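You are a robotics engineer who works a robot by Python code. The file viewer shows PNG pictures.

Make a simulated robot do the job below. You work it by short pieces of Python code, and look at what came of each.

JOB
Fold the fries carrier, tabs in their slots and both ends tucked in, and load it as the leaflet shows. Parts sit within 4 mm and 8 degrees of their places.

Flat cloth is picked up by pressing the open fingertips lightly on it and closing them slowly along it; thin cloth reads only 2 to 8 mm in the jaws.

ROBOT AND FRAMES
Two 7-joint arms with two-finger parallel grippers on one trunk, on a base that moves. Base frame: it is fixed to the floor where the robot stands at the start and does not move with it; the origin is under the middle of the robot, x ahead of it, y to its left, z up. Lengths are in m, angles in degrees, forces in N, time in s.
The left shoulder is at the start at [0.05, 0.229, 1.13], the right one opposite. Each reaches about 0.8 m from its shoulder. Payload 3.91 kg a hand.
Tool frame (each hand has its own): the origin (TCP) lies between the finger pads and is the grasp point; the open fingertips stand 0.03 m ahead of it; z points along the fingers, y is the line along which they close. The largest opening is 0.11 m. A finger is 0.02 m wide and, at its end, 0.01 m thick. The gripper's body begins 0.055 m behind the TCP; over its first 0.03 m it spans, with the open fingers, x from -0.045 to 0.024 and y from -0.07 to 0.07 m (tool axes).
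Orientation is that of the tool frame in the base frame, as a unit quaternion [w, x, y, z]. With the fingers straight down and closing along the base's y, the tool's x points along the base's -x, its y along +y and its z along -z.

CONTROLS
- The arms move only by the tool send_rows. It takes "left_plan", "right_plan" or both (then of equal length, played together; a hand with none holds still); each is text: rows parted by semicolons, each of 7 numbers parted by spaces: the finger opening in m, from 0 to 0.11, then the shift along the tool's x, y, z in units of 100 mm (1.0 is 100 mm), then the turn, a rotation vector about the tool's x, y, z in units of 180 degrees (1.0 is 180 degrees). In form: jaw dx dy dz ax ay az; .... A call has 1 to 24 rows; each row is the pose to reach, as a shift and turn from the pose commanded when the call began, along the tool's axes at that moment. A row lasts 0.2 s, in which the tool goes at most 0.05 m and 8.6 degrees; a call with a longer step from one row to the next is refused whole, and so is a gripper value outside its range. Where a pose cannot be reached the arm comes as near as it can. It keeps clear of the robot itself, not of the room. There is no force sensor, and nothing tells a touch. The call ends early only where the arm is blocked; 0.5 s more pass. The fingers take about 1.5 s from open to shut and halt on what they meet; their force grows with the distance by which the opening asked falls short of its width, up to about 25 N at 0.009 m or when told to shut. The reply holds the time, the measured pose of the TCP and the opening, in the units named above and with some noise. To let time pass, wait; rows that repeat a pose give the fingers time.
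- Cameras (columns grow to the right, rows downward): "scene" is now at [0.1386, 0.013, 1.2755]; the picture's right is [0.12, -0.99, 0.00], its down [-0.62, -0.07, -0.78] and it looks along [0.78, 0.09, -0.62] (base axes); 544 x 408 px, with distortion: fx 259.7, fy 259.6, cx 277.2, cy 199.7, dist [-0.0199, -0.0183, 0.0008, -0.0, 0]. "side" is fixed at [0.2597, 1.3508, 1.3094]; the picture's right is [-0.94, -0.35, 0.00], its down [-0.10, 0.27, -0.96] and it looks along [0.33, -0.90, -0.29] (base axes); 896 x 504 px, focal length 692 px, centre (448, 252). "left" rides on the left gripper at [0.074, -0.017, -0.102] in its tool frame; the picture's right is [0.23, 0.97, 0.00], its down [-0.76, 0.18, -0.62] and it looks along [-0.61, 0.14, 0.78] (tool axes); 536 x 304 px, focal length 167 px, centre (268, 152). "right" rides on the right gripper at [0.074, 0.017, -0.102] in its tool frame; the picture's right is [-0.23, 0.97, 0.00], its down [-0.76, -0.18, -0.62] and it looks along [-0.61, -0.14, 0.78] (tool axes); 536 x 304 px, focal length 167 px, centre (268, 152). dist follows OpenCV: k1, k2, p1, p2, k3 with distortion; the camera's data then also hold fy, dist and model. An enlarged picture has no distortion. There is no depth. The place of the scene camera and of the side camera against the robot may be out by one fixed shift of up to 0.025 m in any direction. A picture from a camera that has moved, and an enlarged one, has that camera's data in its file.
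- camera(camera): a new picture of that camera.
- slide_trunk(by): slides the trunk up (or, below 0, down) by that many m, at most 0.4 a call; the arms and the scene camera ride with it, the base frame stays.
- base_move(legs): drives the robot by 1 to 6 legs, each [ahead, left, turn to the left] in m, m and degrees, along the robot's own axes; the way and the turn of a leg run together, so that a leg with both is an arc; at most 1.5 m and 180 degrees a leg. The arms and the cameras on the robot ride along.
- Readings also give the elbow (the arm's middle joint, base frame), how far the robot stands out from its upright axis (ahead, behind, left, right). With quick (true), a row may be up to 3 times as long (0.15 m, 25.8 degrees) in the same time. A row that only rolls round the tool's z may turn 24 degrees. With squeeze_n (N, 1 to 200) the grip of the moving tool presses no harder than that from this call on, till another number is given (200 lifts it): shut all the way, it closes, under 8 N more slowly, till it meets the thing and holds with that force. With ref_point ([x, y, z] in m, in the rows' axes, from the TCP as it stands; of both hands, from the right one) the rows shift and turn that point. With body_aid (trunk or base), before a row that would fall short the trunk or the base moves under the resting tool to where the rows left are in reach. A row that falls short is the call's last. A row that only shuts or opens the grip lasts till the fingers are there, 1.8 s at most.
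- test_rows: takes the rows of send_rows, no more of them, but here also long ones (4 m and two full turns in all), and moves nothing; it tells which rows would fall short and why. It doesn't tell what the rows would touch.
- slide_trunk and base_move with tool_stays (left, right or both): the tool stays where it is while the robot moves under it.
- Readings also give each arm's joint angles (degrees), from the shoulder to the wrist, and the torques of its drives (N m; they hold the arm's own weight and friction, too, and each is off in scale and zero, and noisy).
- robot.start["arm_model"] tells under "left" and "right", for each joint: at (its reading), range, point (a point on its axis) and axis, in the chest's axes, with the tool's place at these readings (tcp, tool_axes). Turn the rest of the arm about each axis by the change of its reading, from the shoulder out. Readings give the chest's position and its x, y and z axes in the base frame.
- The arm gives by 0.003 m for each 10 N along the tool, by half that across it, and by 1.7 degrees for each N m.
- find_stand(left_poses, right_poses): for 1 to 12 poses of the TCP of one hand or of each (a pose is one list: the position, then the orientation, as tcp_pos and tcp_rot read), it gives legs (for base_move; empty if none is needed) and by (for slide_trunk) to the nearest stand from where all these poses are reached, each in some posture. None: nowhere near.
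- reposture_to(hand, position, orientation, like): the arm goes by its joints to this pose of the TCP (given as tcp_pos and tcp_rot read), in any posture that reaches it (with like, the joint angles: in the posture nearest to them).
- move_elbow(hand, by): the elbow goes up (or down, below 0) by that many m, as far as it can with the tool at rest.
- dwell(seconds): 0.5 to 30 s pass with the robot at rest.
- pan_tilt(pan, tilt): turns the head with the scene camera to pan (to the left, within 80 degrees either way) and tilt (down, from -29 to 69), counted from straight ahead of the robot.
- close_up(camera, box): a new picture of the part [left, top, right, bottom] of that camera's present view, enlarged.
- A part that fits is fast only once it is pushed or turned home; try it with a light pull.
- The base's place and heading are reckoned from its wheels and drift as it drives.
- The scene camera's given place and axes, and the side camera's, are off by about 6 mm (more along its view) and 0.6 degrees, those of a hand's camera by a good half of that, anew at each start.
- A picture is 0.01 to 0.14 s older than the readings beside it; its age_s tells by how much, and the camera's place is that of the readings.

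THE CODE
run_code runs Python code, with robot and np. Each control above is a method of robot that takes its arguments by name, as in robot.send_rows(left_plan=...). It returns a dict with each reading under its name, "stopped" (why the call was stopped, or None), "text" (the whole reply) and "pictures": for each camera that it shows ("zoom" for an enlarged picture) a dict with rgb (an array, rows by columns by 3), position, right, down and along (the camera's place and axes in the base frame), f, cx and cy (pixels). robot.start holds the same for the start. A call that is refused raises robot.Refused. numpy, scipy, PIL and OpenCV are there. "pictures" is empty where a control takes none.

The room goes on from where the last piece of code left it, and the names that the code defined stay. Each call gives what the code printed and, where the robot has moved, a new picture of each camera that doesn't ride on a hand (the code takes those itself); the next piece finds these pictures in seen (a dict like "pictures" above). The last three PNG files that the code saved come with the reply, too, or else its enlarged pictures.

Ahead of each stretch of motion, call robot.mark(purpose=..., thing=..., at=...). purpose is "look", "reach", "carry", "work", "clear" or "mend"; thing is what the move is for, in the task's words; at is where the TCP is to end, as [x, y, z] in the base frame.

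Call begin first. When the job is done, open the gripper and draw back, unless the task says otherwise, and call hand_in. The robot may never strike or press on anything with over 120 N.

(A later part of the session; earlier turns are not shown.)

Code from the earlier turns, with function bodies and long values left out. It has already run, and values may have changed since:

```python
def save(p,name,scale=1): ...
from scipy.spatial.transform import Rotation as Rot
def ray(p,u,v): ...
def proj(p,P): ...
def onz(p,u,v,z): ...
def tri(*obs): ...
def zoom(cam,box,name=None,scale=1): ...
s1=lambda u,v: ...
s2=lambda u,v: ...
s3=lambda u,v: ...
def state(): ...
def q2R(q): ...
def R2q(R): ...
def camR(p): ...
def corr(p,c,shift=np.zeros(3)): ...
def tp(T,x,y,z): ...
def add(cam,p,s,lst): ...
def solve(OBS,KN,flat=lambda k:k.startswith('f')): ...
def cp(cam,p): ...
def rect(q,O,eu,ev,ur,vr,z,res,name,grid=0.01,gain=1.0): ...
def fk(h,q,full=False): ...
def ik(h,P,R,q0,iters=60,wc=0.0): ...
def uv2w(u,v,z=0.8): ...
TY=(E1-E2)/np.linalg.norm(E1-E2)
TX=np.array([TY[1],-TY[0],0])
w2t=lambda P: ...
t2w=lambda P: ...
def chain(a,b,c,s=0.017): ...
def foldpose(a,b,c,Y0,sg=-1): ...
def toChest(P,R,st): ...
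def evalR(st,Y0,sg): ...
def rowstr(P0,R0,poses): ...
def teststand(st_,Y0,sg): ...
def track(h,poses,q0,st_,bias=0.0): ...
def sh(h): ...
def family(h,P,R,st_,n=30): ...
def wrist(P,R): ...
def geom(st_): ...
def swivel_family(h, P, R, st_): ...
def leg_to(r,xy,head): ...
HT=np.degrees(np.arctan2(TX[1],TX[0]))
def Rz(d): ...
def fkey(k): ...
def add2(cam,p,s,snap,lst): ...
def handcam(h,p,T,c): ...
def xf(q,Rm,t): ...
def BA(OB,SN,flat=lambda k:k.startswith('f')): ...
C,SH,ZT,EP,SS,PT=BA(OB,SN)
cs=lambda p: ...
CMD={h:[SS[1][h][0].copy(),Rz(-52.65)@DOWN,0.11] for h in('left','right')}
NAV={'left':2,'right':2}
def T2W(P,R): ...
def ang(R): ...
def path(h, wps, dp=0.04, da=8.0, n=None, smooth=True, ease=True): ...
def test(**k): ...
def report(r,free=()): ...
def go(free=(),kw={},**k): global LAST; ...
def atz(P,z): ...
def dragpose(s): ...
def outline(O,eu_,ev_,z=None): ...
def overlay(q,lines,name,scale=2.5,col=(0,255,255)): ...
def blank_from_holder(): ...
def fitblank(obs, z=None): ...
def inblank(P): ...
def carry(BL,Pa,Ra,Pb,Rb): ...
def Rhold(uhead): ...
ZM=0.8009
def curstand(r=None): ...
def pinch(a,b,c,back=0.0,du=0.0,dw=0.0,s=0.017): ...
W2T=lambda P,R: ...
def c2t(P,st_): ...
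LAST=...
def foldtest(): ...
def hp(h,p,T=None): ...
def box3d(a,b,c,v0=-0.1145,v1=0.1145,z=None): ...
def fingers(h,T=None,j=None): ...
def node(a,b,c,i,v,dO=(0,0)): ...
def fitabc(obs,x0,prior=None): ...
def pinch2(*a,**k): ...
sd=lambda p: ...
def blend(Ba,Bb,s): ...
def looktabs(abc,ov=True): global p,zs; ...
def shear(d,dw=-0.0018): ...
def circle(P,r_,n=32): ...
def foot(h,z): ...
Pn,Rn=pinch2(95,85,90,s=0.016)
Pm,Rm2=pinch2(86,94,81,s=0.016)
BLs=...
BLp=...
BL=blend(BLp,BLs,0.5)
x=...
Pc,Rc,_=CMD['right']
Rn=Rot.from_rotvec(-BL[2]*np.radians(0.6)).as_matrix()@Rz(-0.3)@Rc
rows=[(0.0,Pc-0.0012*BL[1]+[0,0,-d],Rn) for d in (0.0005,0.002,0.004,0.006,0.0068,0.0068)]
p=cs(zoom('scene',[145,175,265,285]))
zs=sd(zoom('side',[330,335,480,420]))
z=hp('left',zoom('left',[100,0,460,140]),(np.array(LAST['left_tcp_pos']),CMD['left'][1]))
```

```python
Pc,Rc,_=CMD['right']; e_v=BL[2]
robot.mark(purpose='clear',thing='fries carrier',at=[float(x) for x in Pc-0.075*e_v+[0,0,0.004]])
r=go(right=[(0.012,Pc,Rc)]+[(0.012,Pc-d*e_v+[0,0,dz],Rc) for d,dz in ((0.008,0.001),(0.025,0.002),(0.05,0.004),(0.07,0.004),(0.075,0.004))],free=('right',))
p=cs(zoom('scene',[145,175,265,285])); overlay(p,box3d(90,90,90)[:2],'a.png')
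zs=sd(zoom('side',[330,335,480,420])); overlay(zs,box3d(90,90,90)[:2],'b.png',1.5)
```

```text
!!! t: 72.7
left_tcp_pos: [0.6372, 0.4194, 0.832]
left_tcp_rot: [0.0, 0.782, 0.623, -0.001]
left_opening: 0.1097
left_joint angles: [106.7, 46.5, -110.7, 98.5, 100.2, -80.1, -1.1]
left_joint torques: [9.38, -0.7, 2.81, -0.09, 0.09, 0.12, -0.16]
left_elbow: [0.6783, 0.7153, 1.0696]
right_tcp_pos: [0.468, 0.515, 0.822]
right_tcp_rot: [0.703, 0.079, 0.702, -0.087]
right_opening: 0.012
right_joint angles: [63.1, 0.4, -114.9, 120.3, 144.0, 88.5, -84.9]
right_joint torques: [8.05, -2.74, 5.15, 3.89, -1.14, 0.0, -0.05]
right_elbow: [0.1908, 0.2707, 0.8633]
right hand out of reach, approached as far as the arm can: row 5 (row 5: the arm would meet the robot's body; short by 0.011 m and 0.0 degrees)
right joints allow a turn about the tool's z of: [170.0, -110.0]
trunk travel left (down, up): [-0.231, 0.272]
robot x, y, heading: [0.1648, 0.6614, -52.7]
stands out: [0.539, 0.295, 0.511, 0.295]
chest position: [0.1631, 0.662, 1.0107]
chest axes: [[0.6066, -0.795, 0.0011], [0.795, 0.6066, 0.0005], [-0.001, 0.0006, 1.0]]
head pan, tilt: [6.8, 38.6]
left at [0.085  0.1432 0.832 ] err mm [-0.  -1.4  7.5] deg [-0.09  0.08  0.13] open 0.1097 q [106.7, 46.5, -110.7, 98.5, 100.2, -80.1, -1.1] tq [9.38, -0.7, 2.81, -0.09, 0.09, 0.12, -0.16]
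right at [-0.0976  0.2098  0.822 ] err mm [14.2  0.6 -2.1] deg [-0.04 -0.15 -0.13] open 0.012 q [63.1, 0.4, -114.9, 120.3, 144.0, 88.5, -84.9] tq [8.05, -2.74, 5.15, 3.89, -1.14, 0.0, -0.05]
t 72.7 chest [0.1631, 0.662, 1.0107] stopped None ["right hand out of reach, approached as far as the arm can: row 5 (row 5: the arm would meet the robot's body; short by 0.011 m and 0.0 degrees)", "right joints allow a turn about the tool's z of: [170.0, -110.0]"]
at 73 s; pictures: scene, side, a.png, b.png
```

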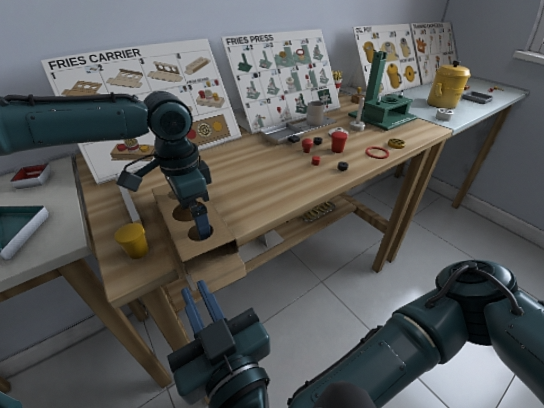

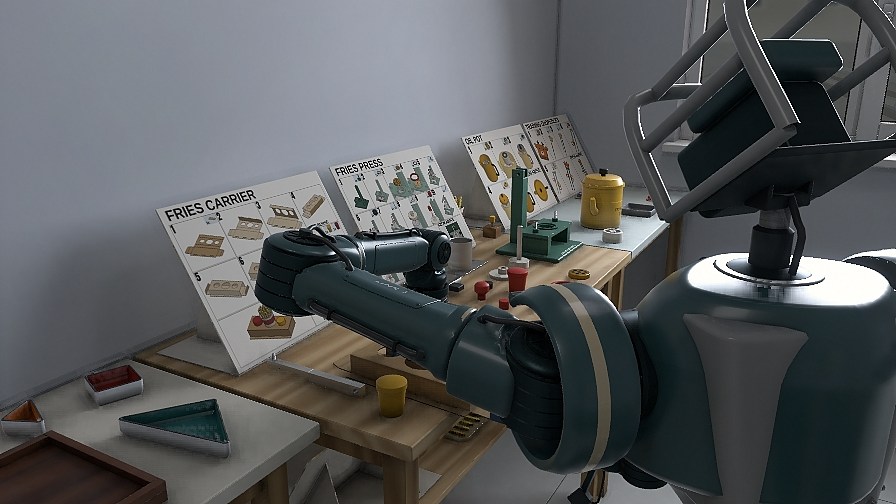

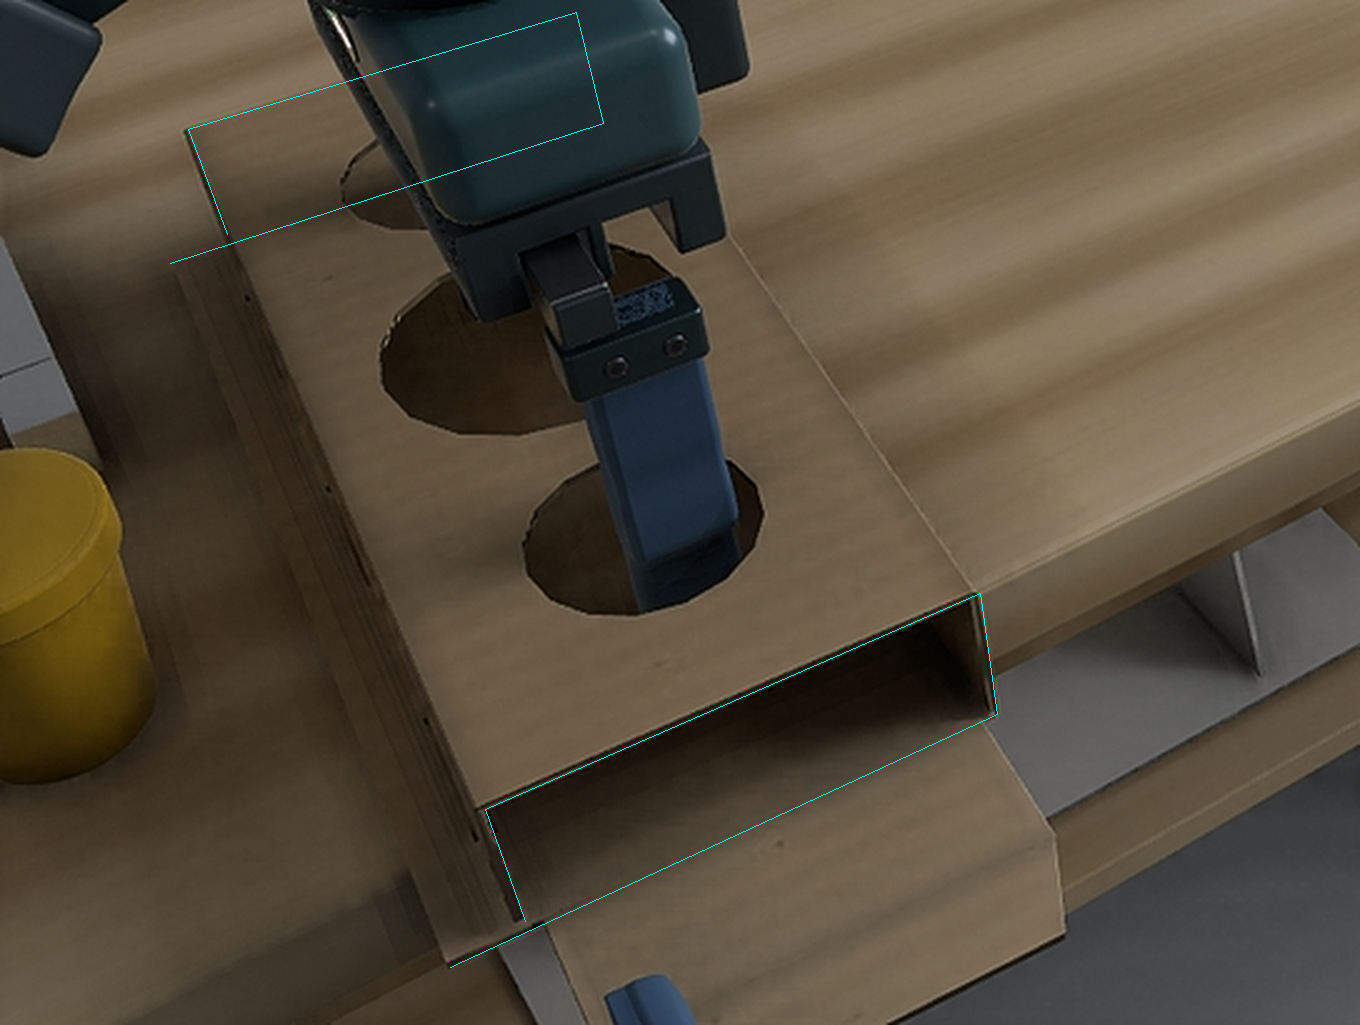

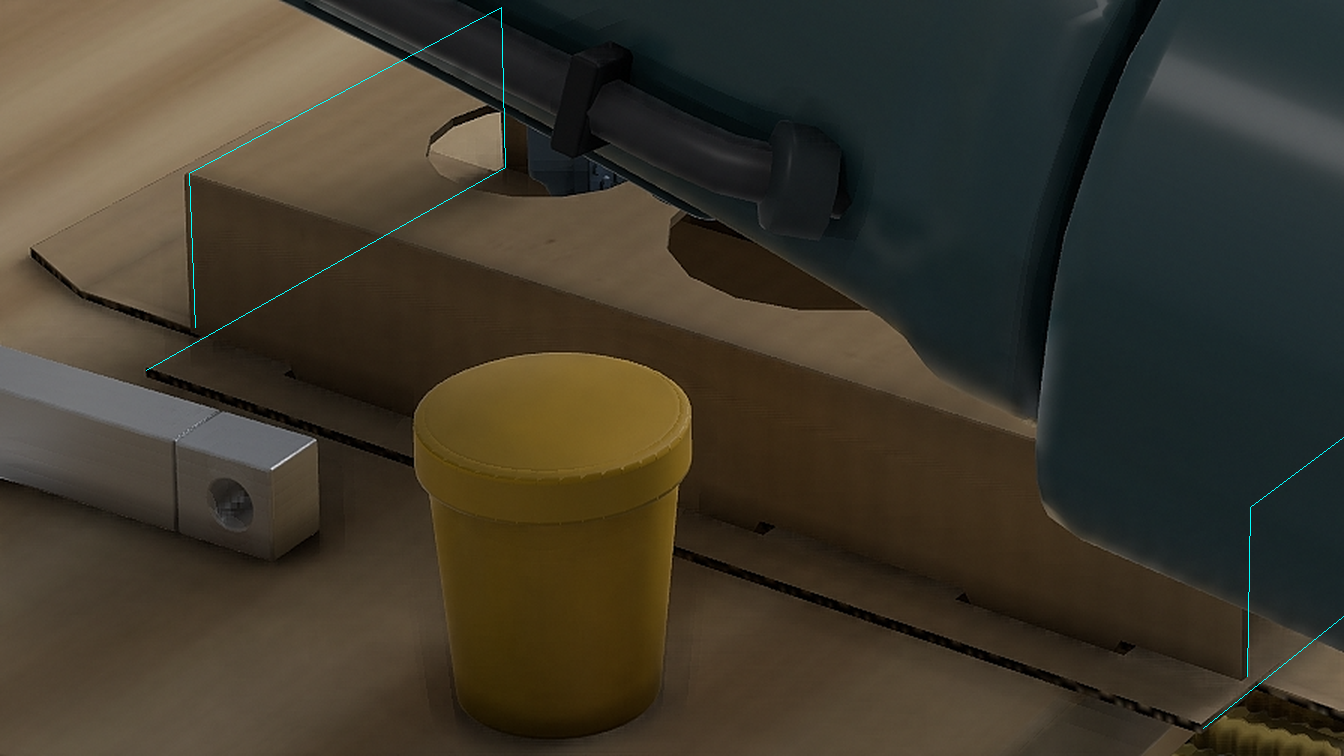

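```python
CMD['right']=[np.array(LAST['right_tcp_pos'])+[0,0,0.001],CMD['right'][1],0.012]; NAV['right']=1
uh=np.degrees(np.arctan2(BL[1][1],BL[1][0]))-HT; print(uh)
Pg=BL[0]+0.0593*BL[1]; Rg=Rhold(uh-90); pg=w2t(Pg); pe=np.array([0.0115,0.03])
def cpose(s):
    k=1-(1-s)**1.6
    return pg[:2]+(pe-pg[:2])*k, uh*(1-s)
ol=np.array([(0,114.5),(16.3,146),(24.5,166),(93.8,166),(102.7,146),(106,114.5)]); ol=np.concatenate([ol,ol*[1,-1]])/1000-[0.0593,0]
for s in np.linspace(0,1,11):
    c_,h_=cpose(s); pts=c_+ol@Rz(h_)[:2,:2].T
    print(round(s,1),c_,'yellow',np.linalg.norm(pts-[0.075,0.255],axis=1).min().round(3)-0.023,'lever',(0.222-pts[pts[:,0]>0.13][:,1].max()).round(3) if (pts[:,0]>0.13).any() else None,'minX',pts[pts[:,0].argmin()],'minY',pts[pts[:,1].argmin()])
# end-section helper: p inward, w up, for end sg=-1 (right) or +1 (left)
def endpose(sg,pc,wc,xdir,utip,B=None):
    O,e_u,e_v=B or BL; inw=-sg*e_v; k=np.array([0,0,1.])
    x=xdir[0]*inw+xdir[1]*k; P=atz(O,ZM)+sg*0.1145*e_v+pc*inw+wc*k+(utip-0.03)*e_u
    return P,np.stack([x,np.cross(e_u,x),e_u],1)
LD,LE=0.0315,0.020
def tuckpinch(sg,d,e,utip=0.040,s=0.018,B=None):
    E_=LD*np.array([-np.cos(np.radians(d)),np.sin(np.radians(d))]); t=np.array([-np.cos(np.radians(d+e)),np.sin(np.radians(d+e))])
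    c_=E_+s*t; return endpose(sg,c_[0],c_[1],-t,utip,B)
Bn=(t2w([pe[0]-0.0593,pe[1],ZT]),TX.copy(),TY.copy())
Pw,Rw=tuckpinch(-1,0,0,-0.06,B=Bn); print(w2t(Pw))
Pc,Rc,_=CMD['right']; pc=w2t(Pc)
wr=[(0.016,t2w([pc[0]-0.002,0.10,0.828]),Rc@Rz(25)),(0.024,t2w([-0.13,-0.04,0.82]),Rw@Rz(-30)),(0.024,Pw,Rw)]
rr=path('right',wr); print(len(rr),test(right=rr+[(0.02,*tuckpinch(-1,0,e,B=Bn)) for e in (0,40,80,118)]))
```

```text
-94.00216801360646
0.0 [0.0857 0.1485] yellow 0.08399999999999999 lever 0.022 minX [-0.0823  0.1257] minY [0.1967 0.094 ]
0.1 [0.0742 0.1301] yellow 0.098 lever 0.022 minX [-0.0943  0.1492] minY [-0.0354  0.0729]
0.2 [0.0634 0.1129] yellow 0.07800000000000001 lever 0.022 minX [-0.1059  0.1042] minY [-0.0666  0.0337]
0.3 [0.0535 0.097 ] yellow 0.059000000000000004 lever 0.024 minX [-0.1122  0.0607] minY [-0.0838 -0.0025]
0.4 [0.0443 0.0823] yellow 0.045000000000000005 lever 0.019 minX [-0.1132  0.0195] minY [-0.0749 -0.0382]
0.5 [0.036  0.0691] yellow 0.042 lever 0.014 minX [-0.1092 -0.0187] minY [-0.0619 -0.0693]
0.6 [0.0286 0.0574] yellow 0.03 lever 0.054 minX [-0.1002 -0.0529] minY [-0.0453 -0.0952]
0.7 [0.0223 0.0473] yellow 0.022 lever 0.045 minX [-0.0868 -0.0826] minY [-0.0257 -0.1153]
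0.8 [0.0172 0.039 ] yellow 0.037 lever None minX [-0.0759 -0.0503] minY [-0.0037 -0.1292]
0.9 [0.0134 0.033 ] yellow 0.041 lever None minX [-0.0638 -0.0703] minY [ 0.0203 -0.1364]
1.0 [0.0115 0.03  ] yellow 0.043000000000000003 lever None minX [-0.0478  0.1445] minY [-0.0233 -0.136 ]
[-0.1378 -0.134   0.8009]
13 every row is in reach
at 73 s; pictures: scene, side
```

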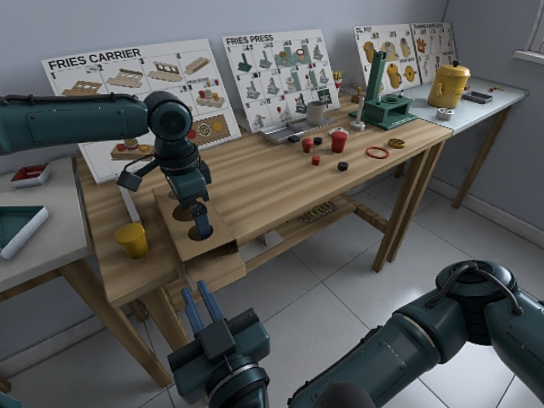

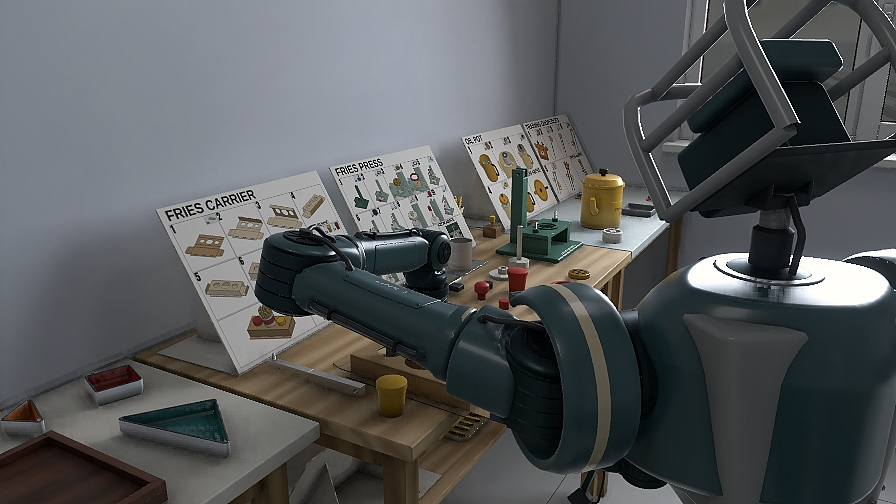

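```python
robot.mark(purpose='reach',thing='fries carrier',at=[float(x) for x in Pw])
r=go(right=rr,free=('right',))
P0,R0,_=CMD['left']
robot.mark(purpose='reach',thing='fries carrier',at=[float(x) for x in atz(Pg,0.8328)])
rl=[(0.11,atz(P0,0.830),R0),(0.11,atz(P0,0.834),R0),(0.107,atz((P0+Pg)/2,0.834),Rg),(0.102,atz(Pg,0.8335),Rg),(0.099,atz(Pg,0.833),Rg),(0.0,atz(Pg,0.833),Rg)]
r=go(left=rl,kw=dict(squeeze_n=12))
z=hp('left',zoom('left',[60,0,460,200])); overlay(z,box3d(90,90,90),'a.png')
```

```text
left at [0.0849 0.1432 0.832 ] err mm [-0.1 -1.4  7.5] deg [-0.09  0.08  0.13] open 0.1097 q [106.8, 46.5, -110.6, 98.5, 100.3, -80.2, -1.2] tq [9.87, -0.9, 2.74, 0.2, 0.03, 0.14, -0.04]
right at [-0.1372 -0.1348  0.8021] err mm [ 0.6 -0.8  1.2] deg [-0.15 -0.3   0.31] open 0.0237 q [53.7, 57.9, -85.8, 110.1, 97.8, 21.8, 55.9] tq [10.41, 2.94, 5.96, 3.5, -0.22, 0.65, -0.11]
t 76.2 chest [0.1646, 0.6609, 1.0098] stopped None ["right joints allow a turn about the tool's z of: [120.0, -230.0]"]
left at [0.0848 0.1495 0.8323] err mm [-1.   1.  -0.7] deg [-0.08 -0.08  0.04] open 0.0933 q [106.9, 47.5, -110.4, 99.4, 100.1, -80.6, -1.7] tq [15.97, -0.52, 8.25, -0.35, 0.19, -0.04, -0.02]
right at [-0.1367 -0.1351  0.8017] err mm [ 0.9 -0.7  0.2] deg [-0.22 -0.13  0.26] open 0.0237 q [53.7, 57.9, -85.8, 110.1, 97.9, 21.8, 55.9] tq [9.89, 3.06, 5.82, 3.68, -0.29, 0.73, -0.09]
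t 78.2 chest [0.1657, 0.6609, 1.0086] stopped None ["left joints allow a turn about the tool's z of: [170.0, -180.0]"]
at 78 s; pictures: scene, side, a.png
```

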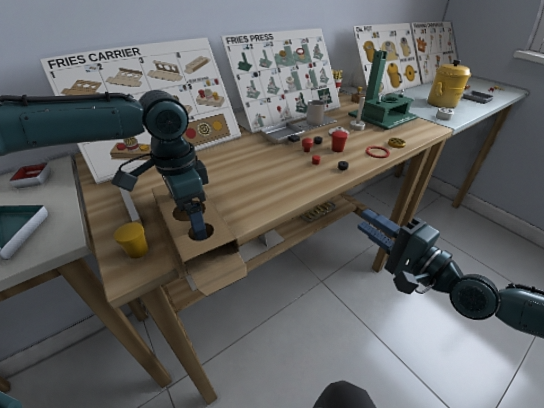

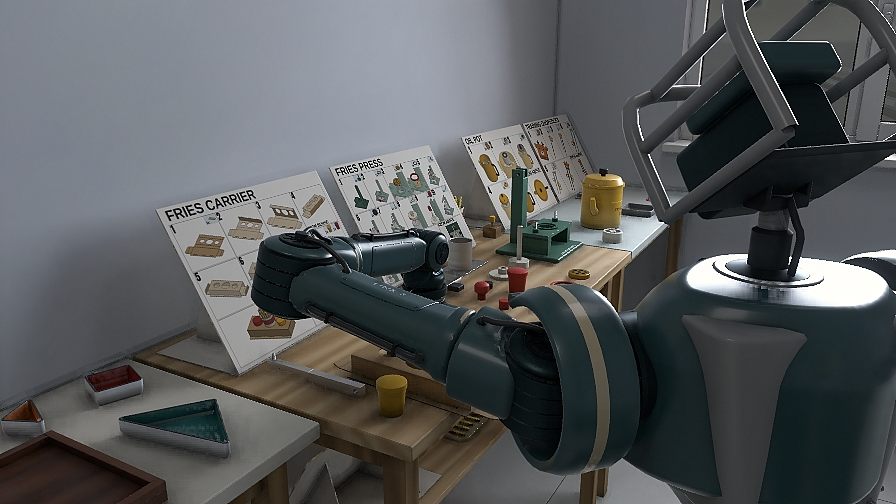

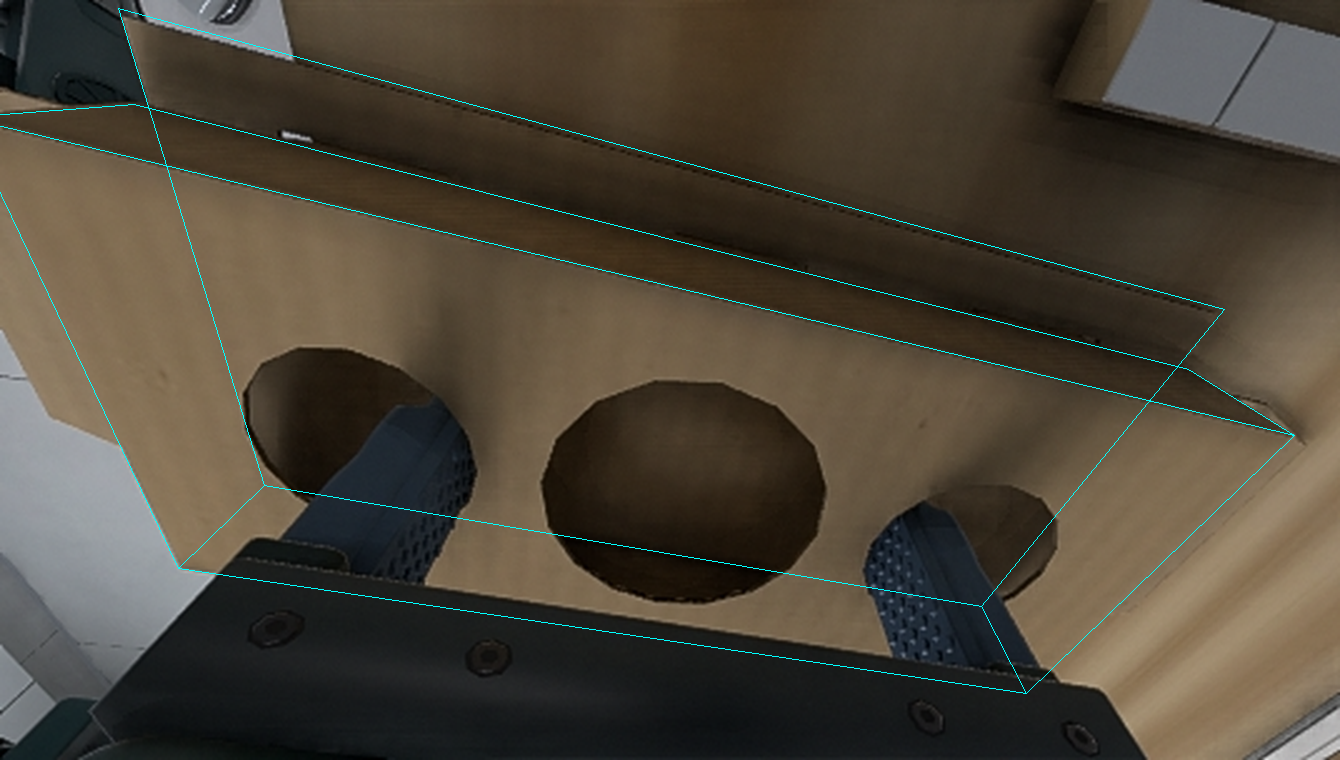

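```python
def lp(s,z): c_,h_=cpose(s); return (0.0,t2w([c_[0],c_[1],z]),Rhold(h_-90))
rows=[lp(0,0.838),lp(0.02,0.85)]+[lp(s,0.86) for s in (0.08,0.16,0.245,0.33,0.415,0.5,0.585,0.67,0.755,0.84)]+[lp(0.92,0.855),lp(0.98,0.846),lp(1,0.838),lp(1,0.833),lp(1,0.830)]
robot.mark(purpose='carry',thing='fries carrier',at=[float(x) for x in rows[-1][1]])
print(test(left=rows))
r=go(left=rows,free=('right',))
BL=Bn
def flap3d(sg,d,e,B=None):
    O,e_u,e_v=B or BL; inw=-sg*e_v; k=np.array([0,0,1.])
    E_=LD*np.array([-np.cos(np.radians(d)),np.sin(np.radians(d))]); T_=E_+LE*np.array([-np.cos(np.radians(d+e)),np.sin(np.radians(d+e))])
    f=lambda q,u:atz(O,ZM)+sg*0.1145*e_v+q[0]*inw+q[1]*k+u*e_u
    return [np.array([f((0,0),0.0163),f(E_,0.0163),f(T_,0.0245),f(T_,0.0938),f(E_,0.1027),f((0,0),0.1027)]),np.array([f(E_,0.0163),f(E_,0.1027)])]
p=cs(zoom('scene',[170,150,380,300])); overlay(p,box3d(90,90,90)+flap3d(1,0,0)+flap3d(-1,0,0),'a.png')
z=hp('right',zoom('right',[130,0,400,200])); overlay(z,box3d(90,90,90)+flap3d(-1,0,0),'b.png')
```

```text
every row is in reach
left at [0.0124 0.03   0.836 ] err mm [ 0.9 -0.   6. ] deg [-0.46 -0.04  0.15] open 0.0932 q [108.0, 23.0, -113.5, 86.6, 107.9, -75.1, 101.1] tq [11.63, 0.34, 2.91, 0.02, 0.36, 0.12, 0.18]
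right at [-0.1369 -0.1349  0.8021] err mm [ 0.6 -0.5  0.6] deg [-0.22 -0.13  0.26] open 0.0237 q [53.4, 57.6, -86.0, 109.6, 96.8, 22.1, 56.6] tq [9.65, 2.94, 5.84, 3.6, -0.33, 0.71, -0.07]
t 82.0 chest [0.1641, 0.6611, 1.0133] stopped None ["left joints allow a turn about the tool's z of: [270.0, -80.0]"]
at 82 s; pictures: scene, side, a.png, b.png
```

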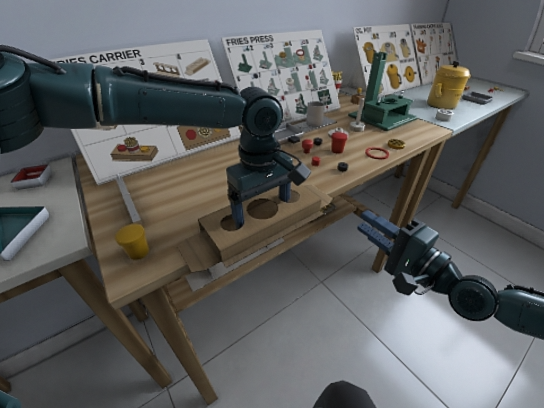

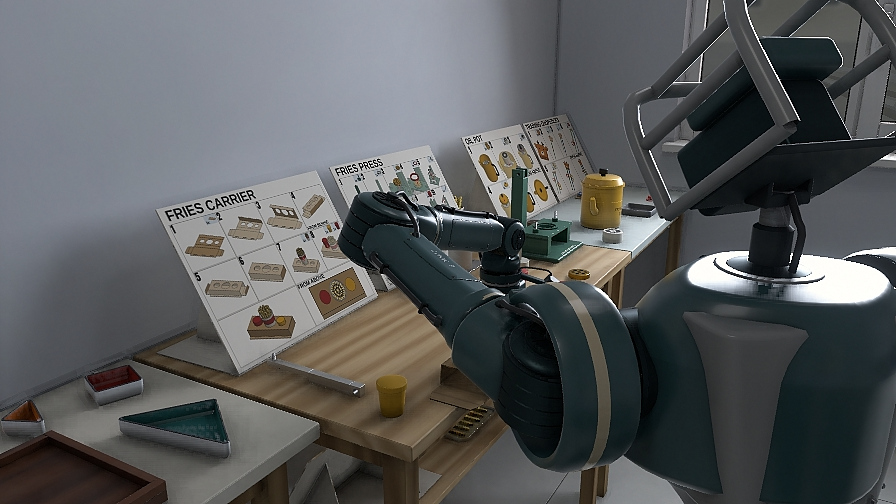

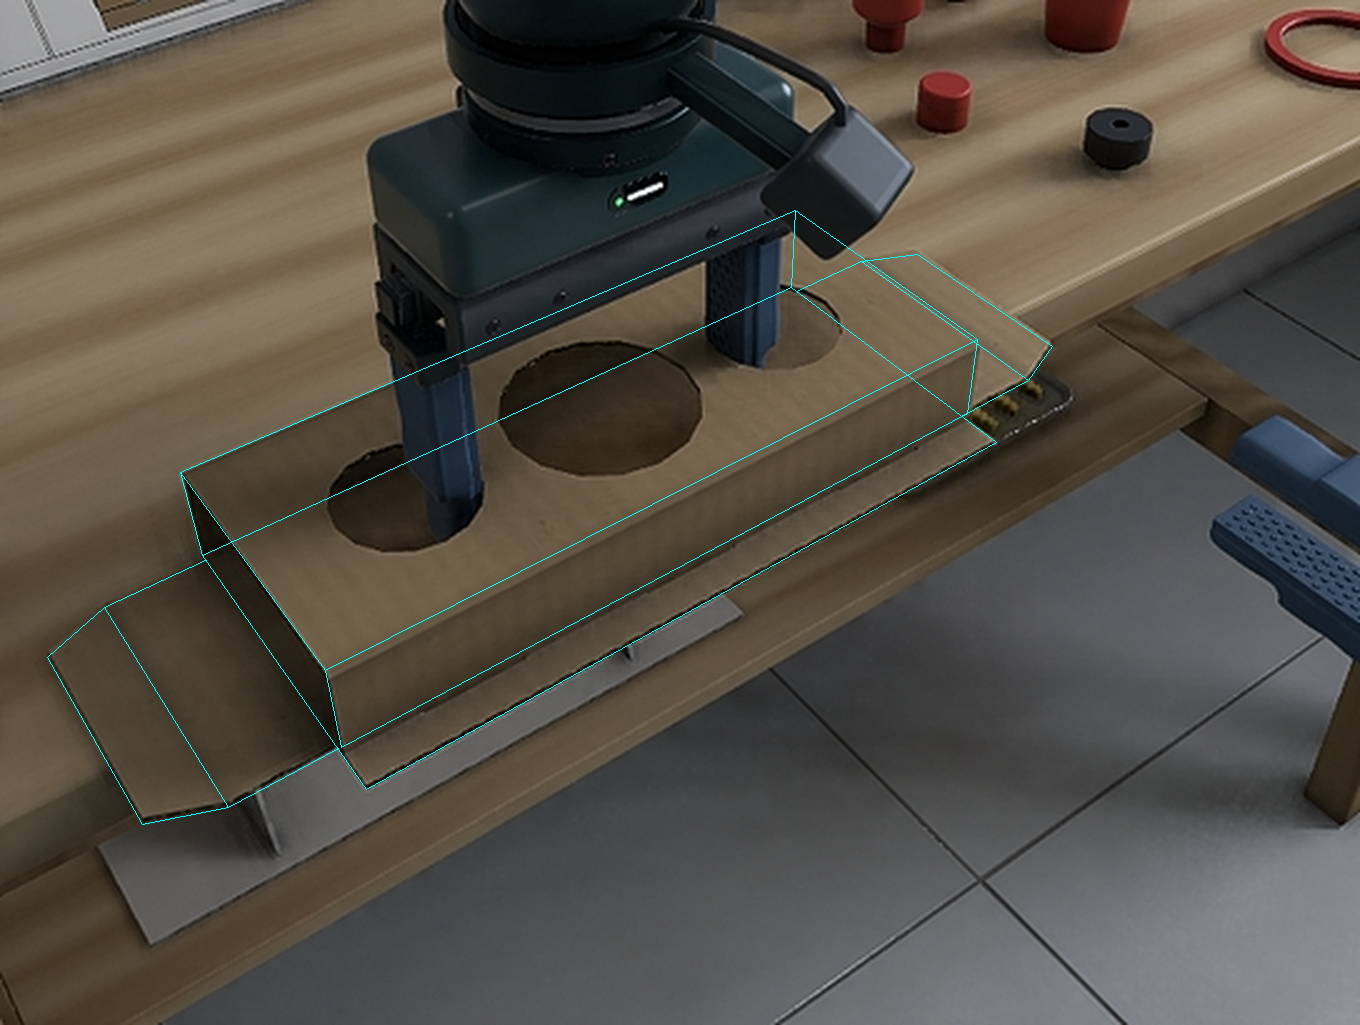

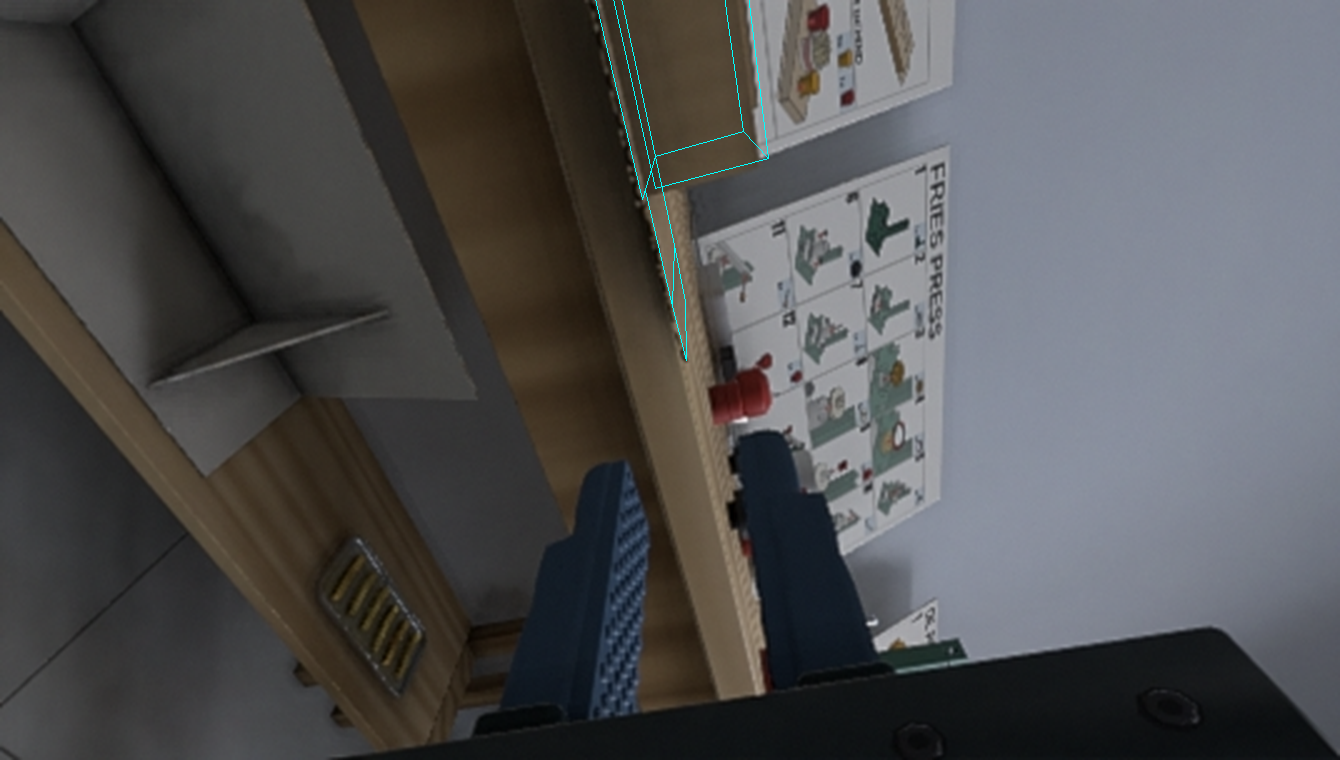

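```python
def crease(sg):
    es=(4,11,19,27,35,43,51,59,67,75,83,91,99,107,114,119,121,121,116,108,100,93,90)
    return [(0.0,*tuckpinch(sg,5*min(e,60)/60,e)) for e in es]+[(0.008,*tuckpinch(sg,3,90))]
robot.mark(purpose='reach',thing='fries carrier',at=[float(x) for x in tuckpinch(-1,0,0)[0]])
ra=[(j,*tuckpinch(-1,0,0,u)) for j,u in ((0.024,-0.045),(0.022,-0.015),(0.018,0.012),(0.014,0.032),(0.012,0.040),(0.0,0.040))]
print(test(right=ra[-1:]+crease(-1)[::2]))
r=go(right=ra,kw=dict(squeeze_n=200))
p=cs(zoom('scene',[290,170,380,245])); overlay(p,flap3d(-1,0,0)+fingers('right'),'a.png',2)
z=hp('right',zoom('right',[200,20,360,150])); overlay(z,flap3d(-1,0,0),'b.png',2)
```

```text
every row is in reach
left at [0.0123 0.0299 0.8358] err mm [ 0.8 -0.1  5.8] deg [-0.45 -0.15  0.03] open 0.0931 q [108.1, 23.1, -113.5, 86.7, 107.9, -75.1, 101.2] tq [11.58, -0.69, 2.58, -0.1, 0.43, -0.11, 0.1]
right at [-0.0376 -0.1342  0.8026] err mm [ 0.2 -0.2  1.7] deg [-0.16 -0.19 -0.03] open 0.0008 q [58.4, 40.5, -85.4, 93.7, 105.7, 18.7, 50.3] tq [13.27, 2.08, 6.55, 3.32, -0.18, 0.77, -0.08]
t 84.2 chest [0.1645, 0.6625, 1.0124] stopped None ["right joints allow a turn about the tool's z of: [190.0, -240.0]"]
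at 84 s; pictures: scene, side, a.png, b.png
```

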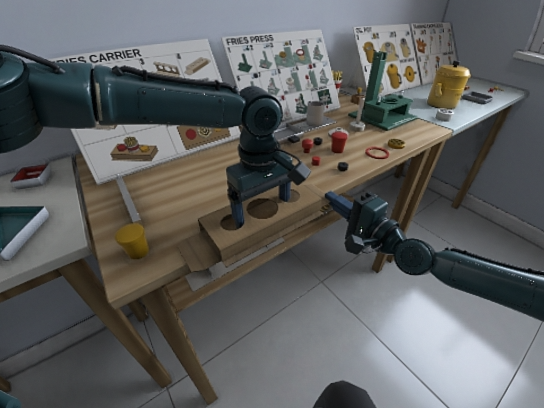

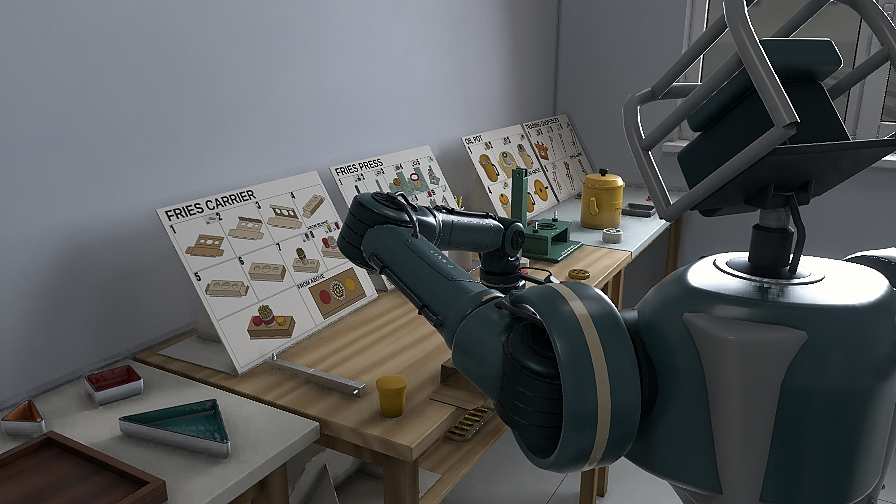

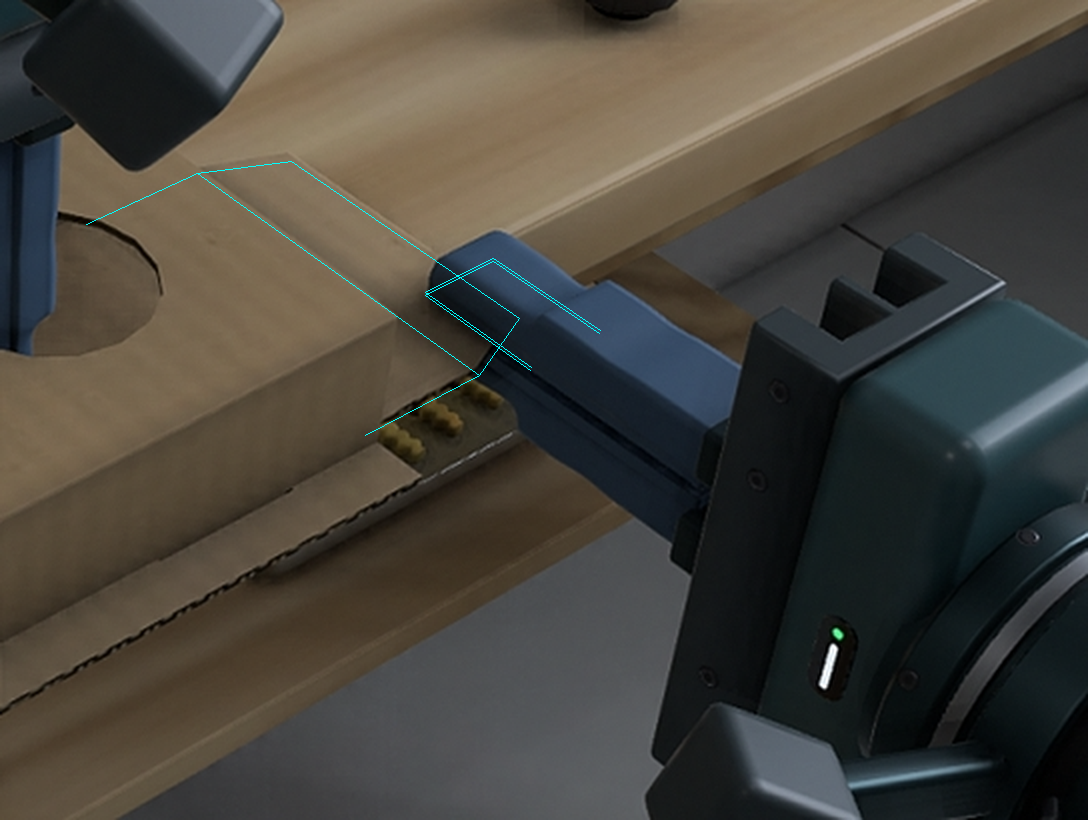

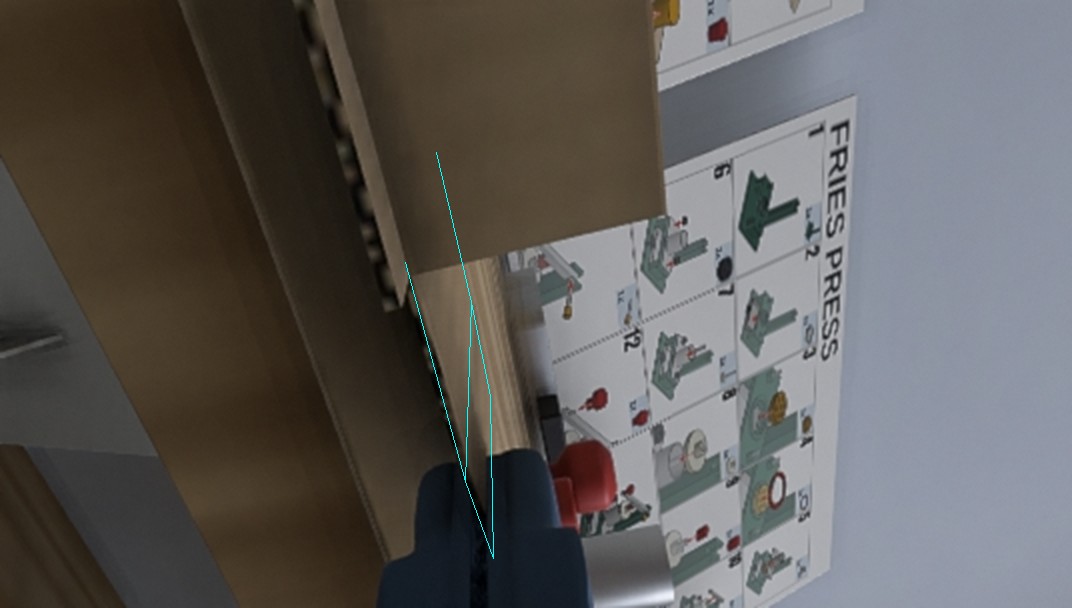

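```python
BL=(BL[0]-0.001*TY,BL[1],BL[2])
def crease(sg,s=0.018):
    es=(4,11,19,27,35,43,51,59,67,75,83,91,99,107,114,119,121,121,116,108,100,93,90)
    return [(0.0,*tuckpinch(sg,5*min(e,60)/60,e,s=s)) for e in es]+[(0.009,*tuckpinch(sg,2,90,s=s+0.001))]
robot.mark(purpose='work',thing='fries carrier',at=[float(x) for x in tuckpinch(-1,3,90)[0]])
r=go(right=crease(-1,0.017))
p=cs(zoom('scene',[290,170,380,245])); overlay(p,flap3d(-1,0,90)+box3d(90,90,90)[:1],'a.png',2)
z=hp('right',zoom('right',[200,20,360,150])); overlay(z,flap3d(-1,0,90),'b.png',2)
```

```text
Traceback (most recent call last):
  File "code66", line 7, in <module>
    r=go(right=crease(-1,0.017))
  File "code22", line 41, in go
    r=robot.send_rows(**{h+'_plan':rowstr(CMD[h][0],CMD[h][1],v[i:i+per]) for h,v in k.items()},**kw); LAST=r
Refused: row 3 steps farther than a row can; nothing moved
at 84 s; pictures: scene, side
```

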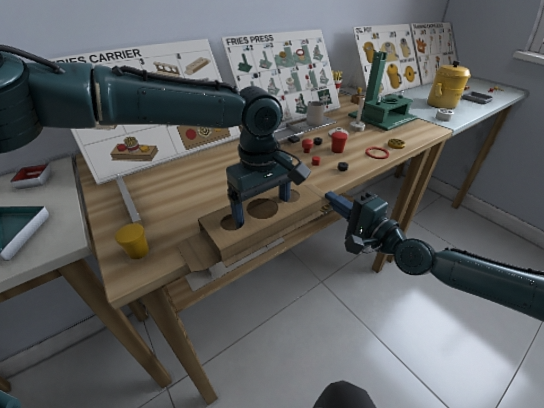

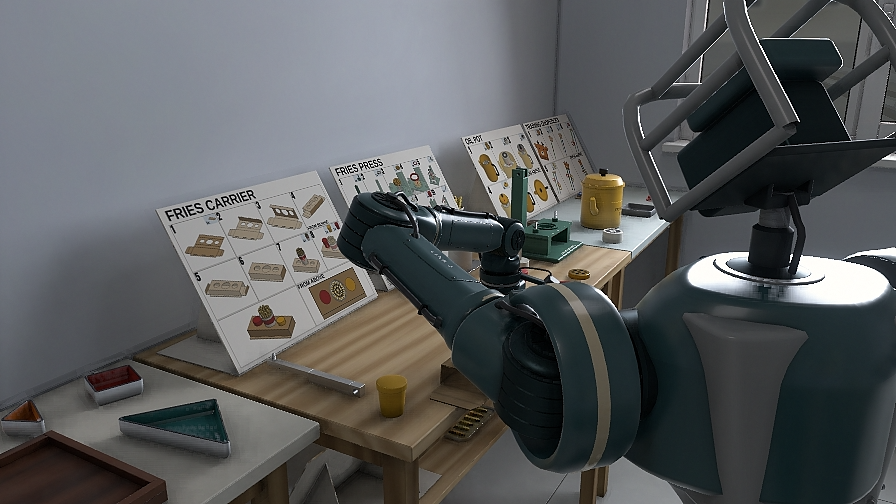

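```python
def crease(sg,s=0.018):
    tot=(5,13,21.3,29.6,38,46.3,54.6,63,71.3,79.6,88,96.3,104.6,113,120,125,126,121,113,105,98,93)
    out=[]
    for t in tot:
        d=5*min(t,60)/60; out.append((0.0,*tuckpinch(sg,d,t-d,s=s)))
    return out+[(0.009,*tuckpinch(sg,3,89,s=s+0.001))]
r=go(right=crease(-1,0.017))
p=cs(zoom('scene',[290,170,380,245])); overlay(p,flap3d(-1,0,90)+box3d(90,90,90)[:1],'a.png',2)
z=hp('right',zoom('right',[200,20,360,150])); overlay(z,flap3d(-1,0,90),'b.png',2)
```

```text
left at [0.0121 0.0294 0.8355] err mm [ 0.6 -0.6  5.5] deg [-0.46 -0.04  0.26] open 0.0931 q [109.0, 22.8, -114.6, 86.7, 109.0, -74.4, 101.0] tq [12.06, -0.25, 3.4, -0.24, 0.36, -0.24, 0.03]
right at [-0.0373 -0.1177  0.8205] err mm [ 0.5 -1.4 -0. ] deg [ 0.22 -0.06  0.19] open 0.0101 q [78.6, 39.0, -110.2, 98.6, 117.9, 32.5, -39.0] tq [13.18, 0.38, 6.39, 2.02, -0.37, 0.76, -0.14]
t 89.3 chest [0.1649, 0.6608, 1.0096] stopped None ["right joints allow a turn about the tool's z of: [280.0, -150.0]"]
at 89 s; pictures: scene, side, a.png, b.png
```

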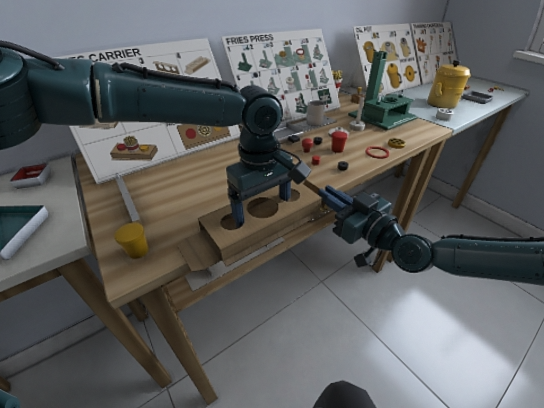

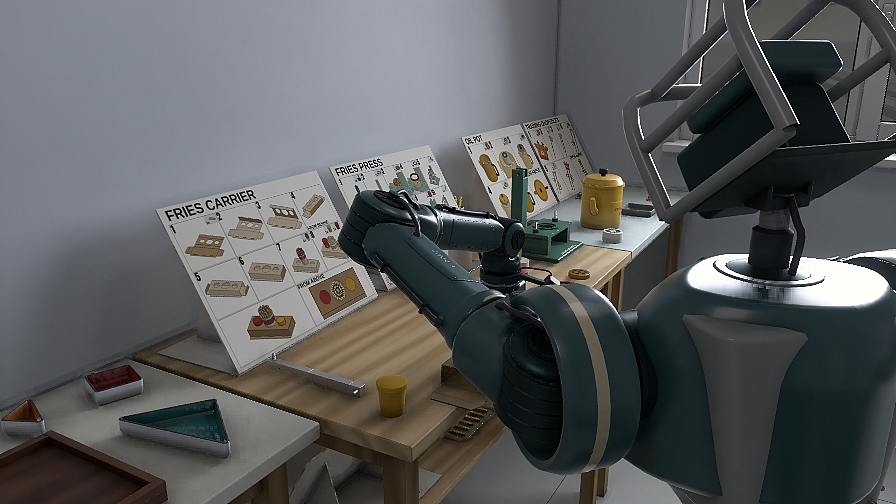

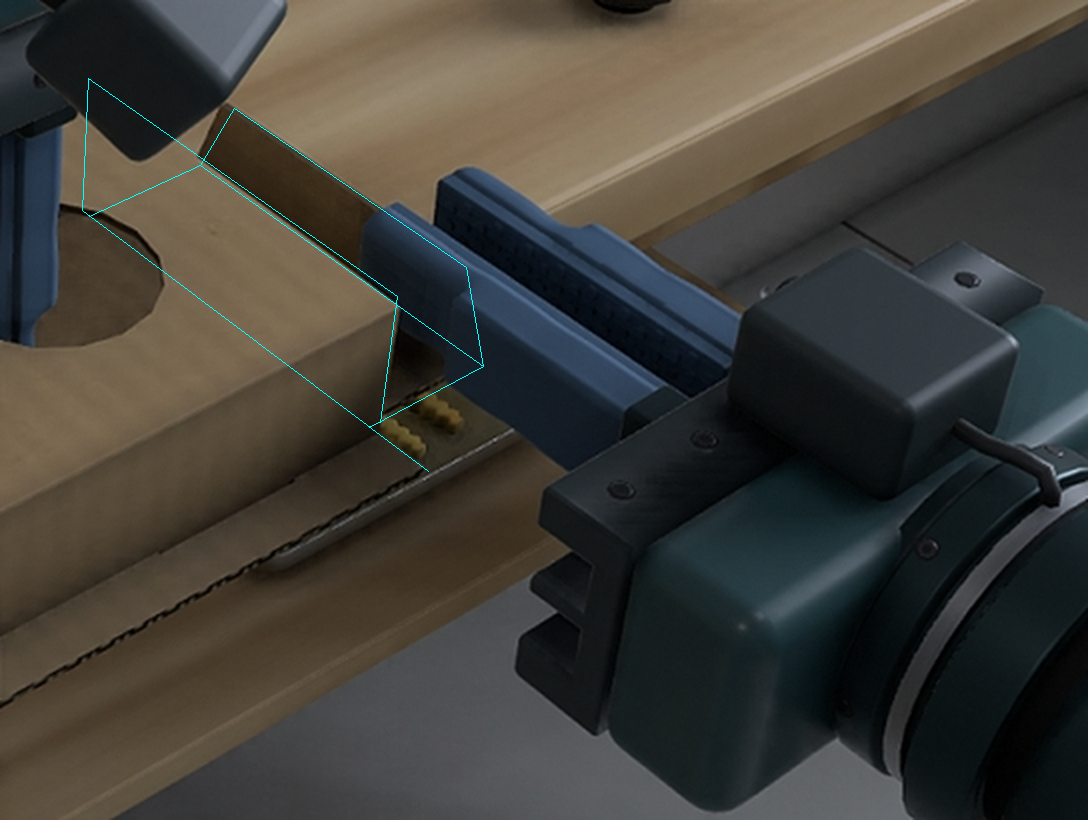

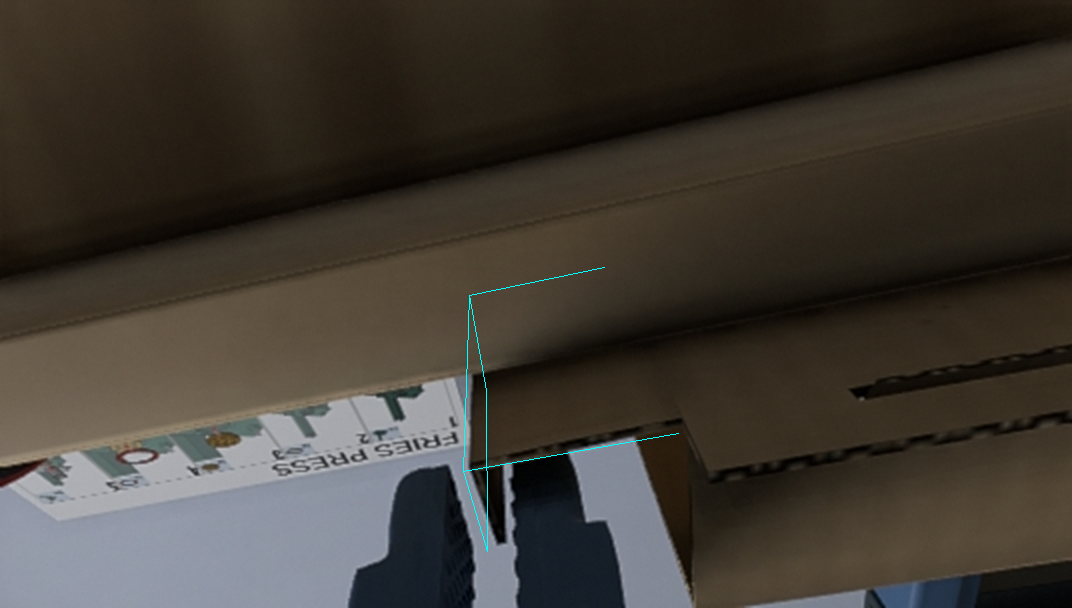

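```python
Pc,Rc,_=CMD['right']
P1,R1=tuckpinch(1,0,0,-0.006)
robot.mark(purpose='reach',thing='fries carrier',at=[float(x) for x in tuckpinch(1,0,0)[0]])
Pb=Pc-0.058*TX
wr=[(0.012,Pc-0.03*TX,Rc),(0.016,Pb+0.012*TY,Rc@Rz(-5)),(0.024,t2w([-0.095,0.13,0.806]),R1@Rz(10)),(0.024,P1,R1)]
rr=path('right',wr,da=8.2)+[(j,*tuckpinch(1,0,0,u)) for j,u in ((0.02,0.008),(0.016,0.024))]
print(len(rr),test(right=rr+[(0.0,*tuckpinch(1,0,e)) for e in (0,40,80,122)]))
r=go(right=rr,free=('right',))
p=cs(zoom('scene',[165,215,265,295])); overlay(p,flap3d(1,0,0)+fingers('right')+box3d(90,90,90)[1:2],'a.png',2)
z=hp('right',zoom('right',[200,20,360,150])); overlay(z,flap3d(1,0,0)+box3d(90,90,90)[1:2],'b.png',2)
```

```text
16 every row is in reach
left at [0.0121 0.0296 0.8355] err mm [ 0.6 -0.4  5.5] deg [-0.57 -0.05  0.26] open 0.0931 q [108.8, 22.8, -114.7, 86.7, 108.8, -74.1, 101.1] tq [12.04, -0.53, 2.79, -0.44, 0.38, -0.41, -0.03]
right at [-0.0521  0.1894  0.7991] err mm [ 1.7 -3.6 -1.8] deg [-0.1  -0.24  0.26] open 0.0164 q [74.8, -2.4, -122.3, 111.3, 148.7, 81.0, -157.7] tq [10.92, -1.28, 5.44, 2.88, -1.01, 0.23, -0.08]
t 92.9 chest [0.1643, 0.6613, 1.0127] stopped None ["right joints allow a turn about the tool's z of: [220.0, -30.0]"]
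at 93 s; pictures: scene, side, a.png, b.png
```

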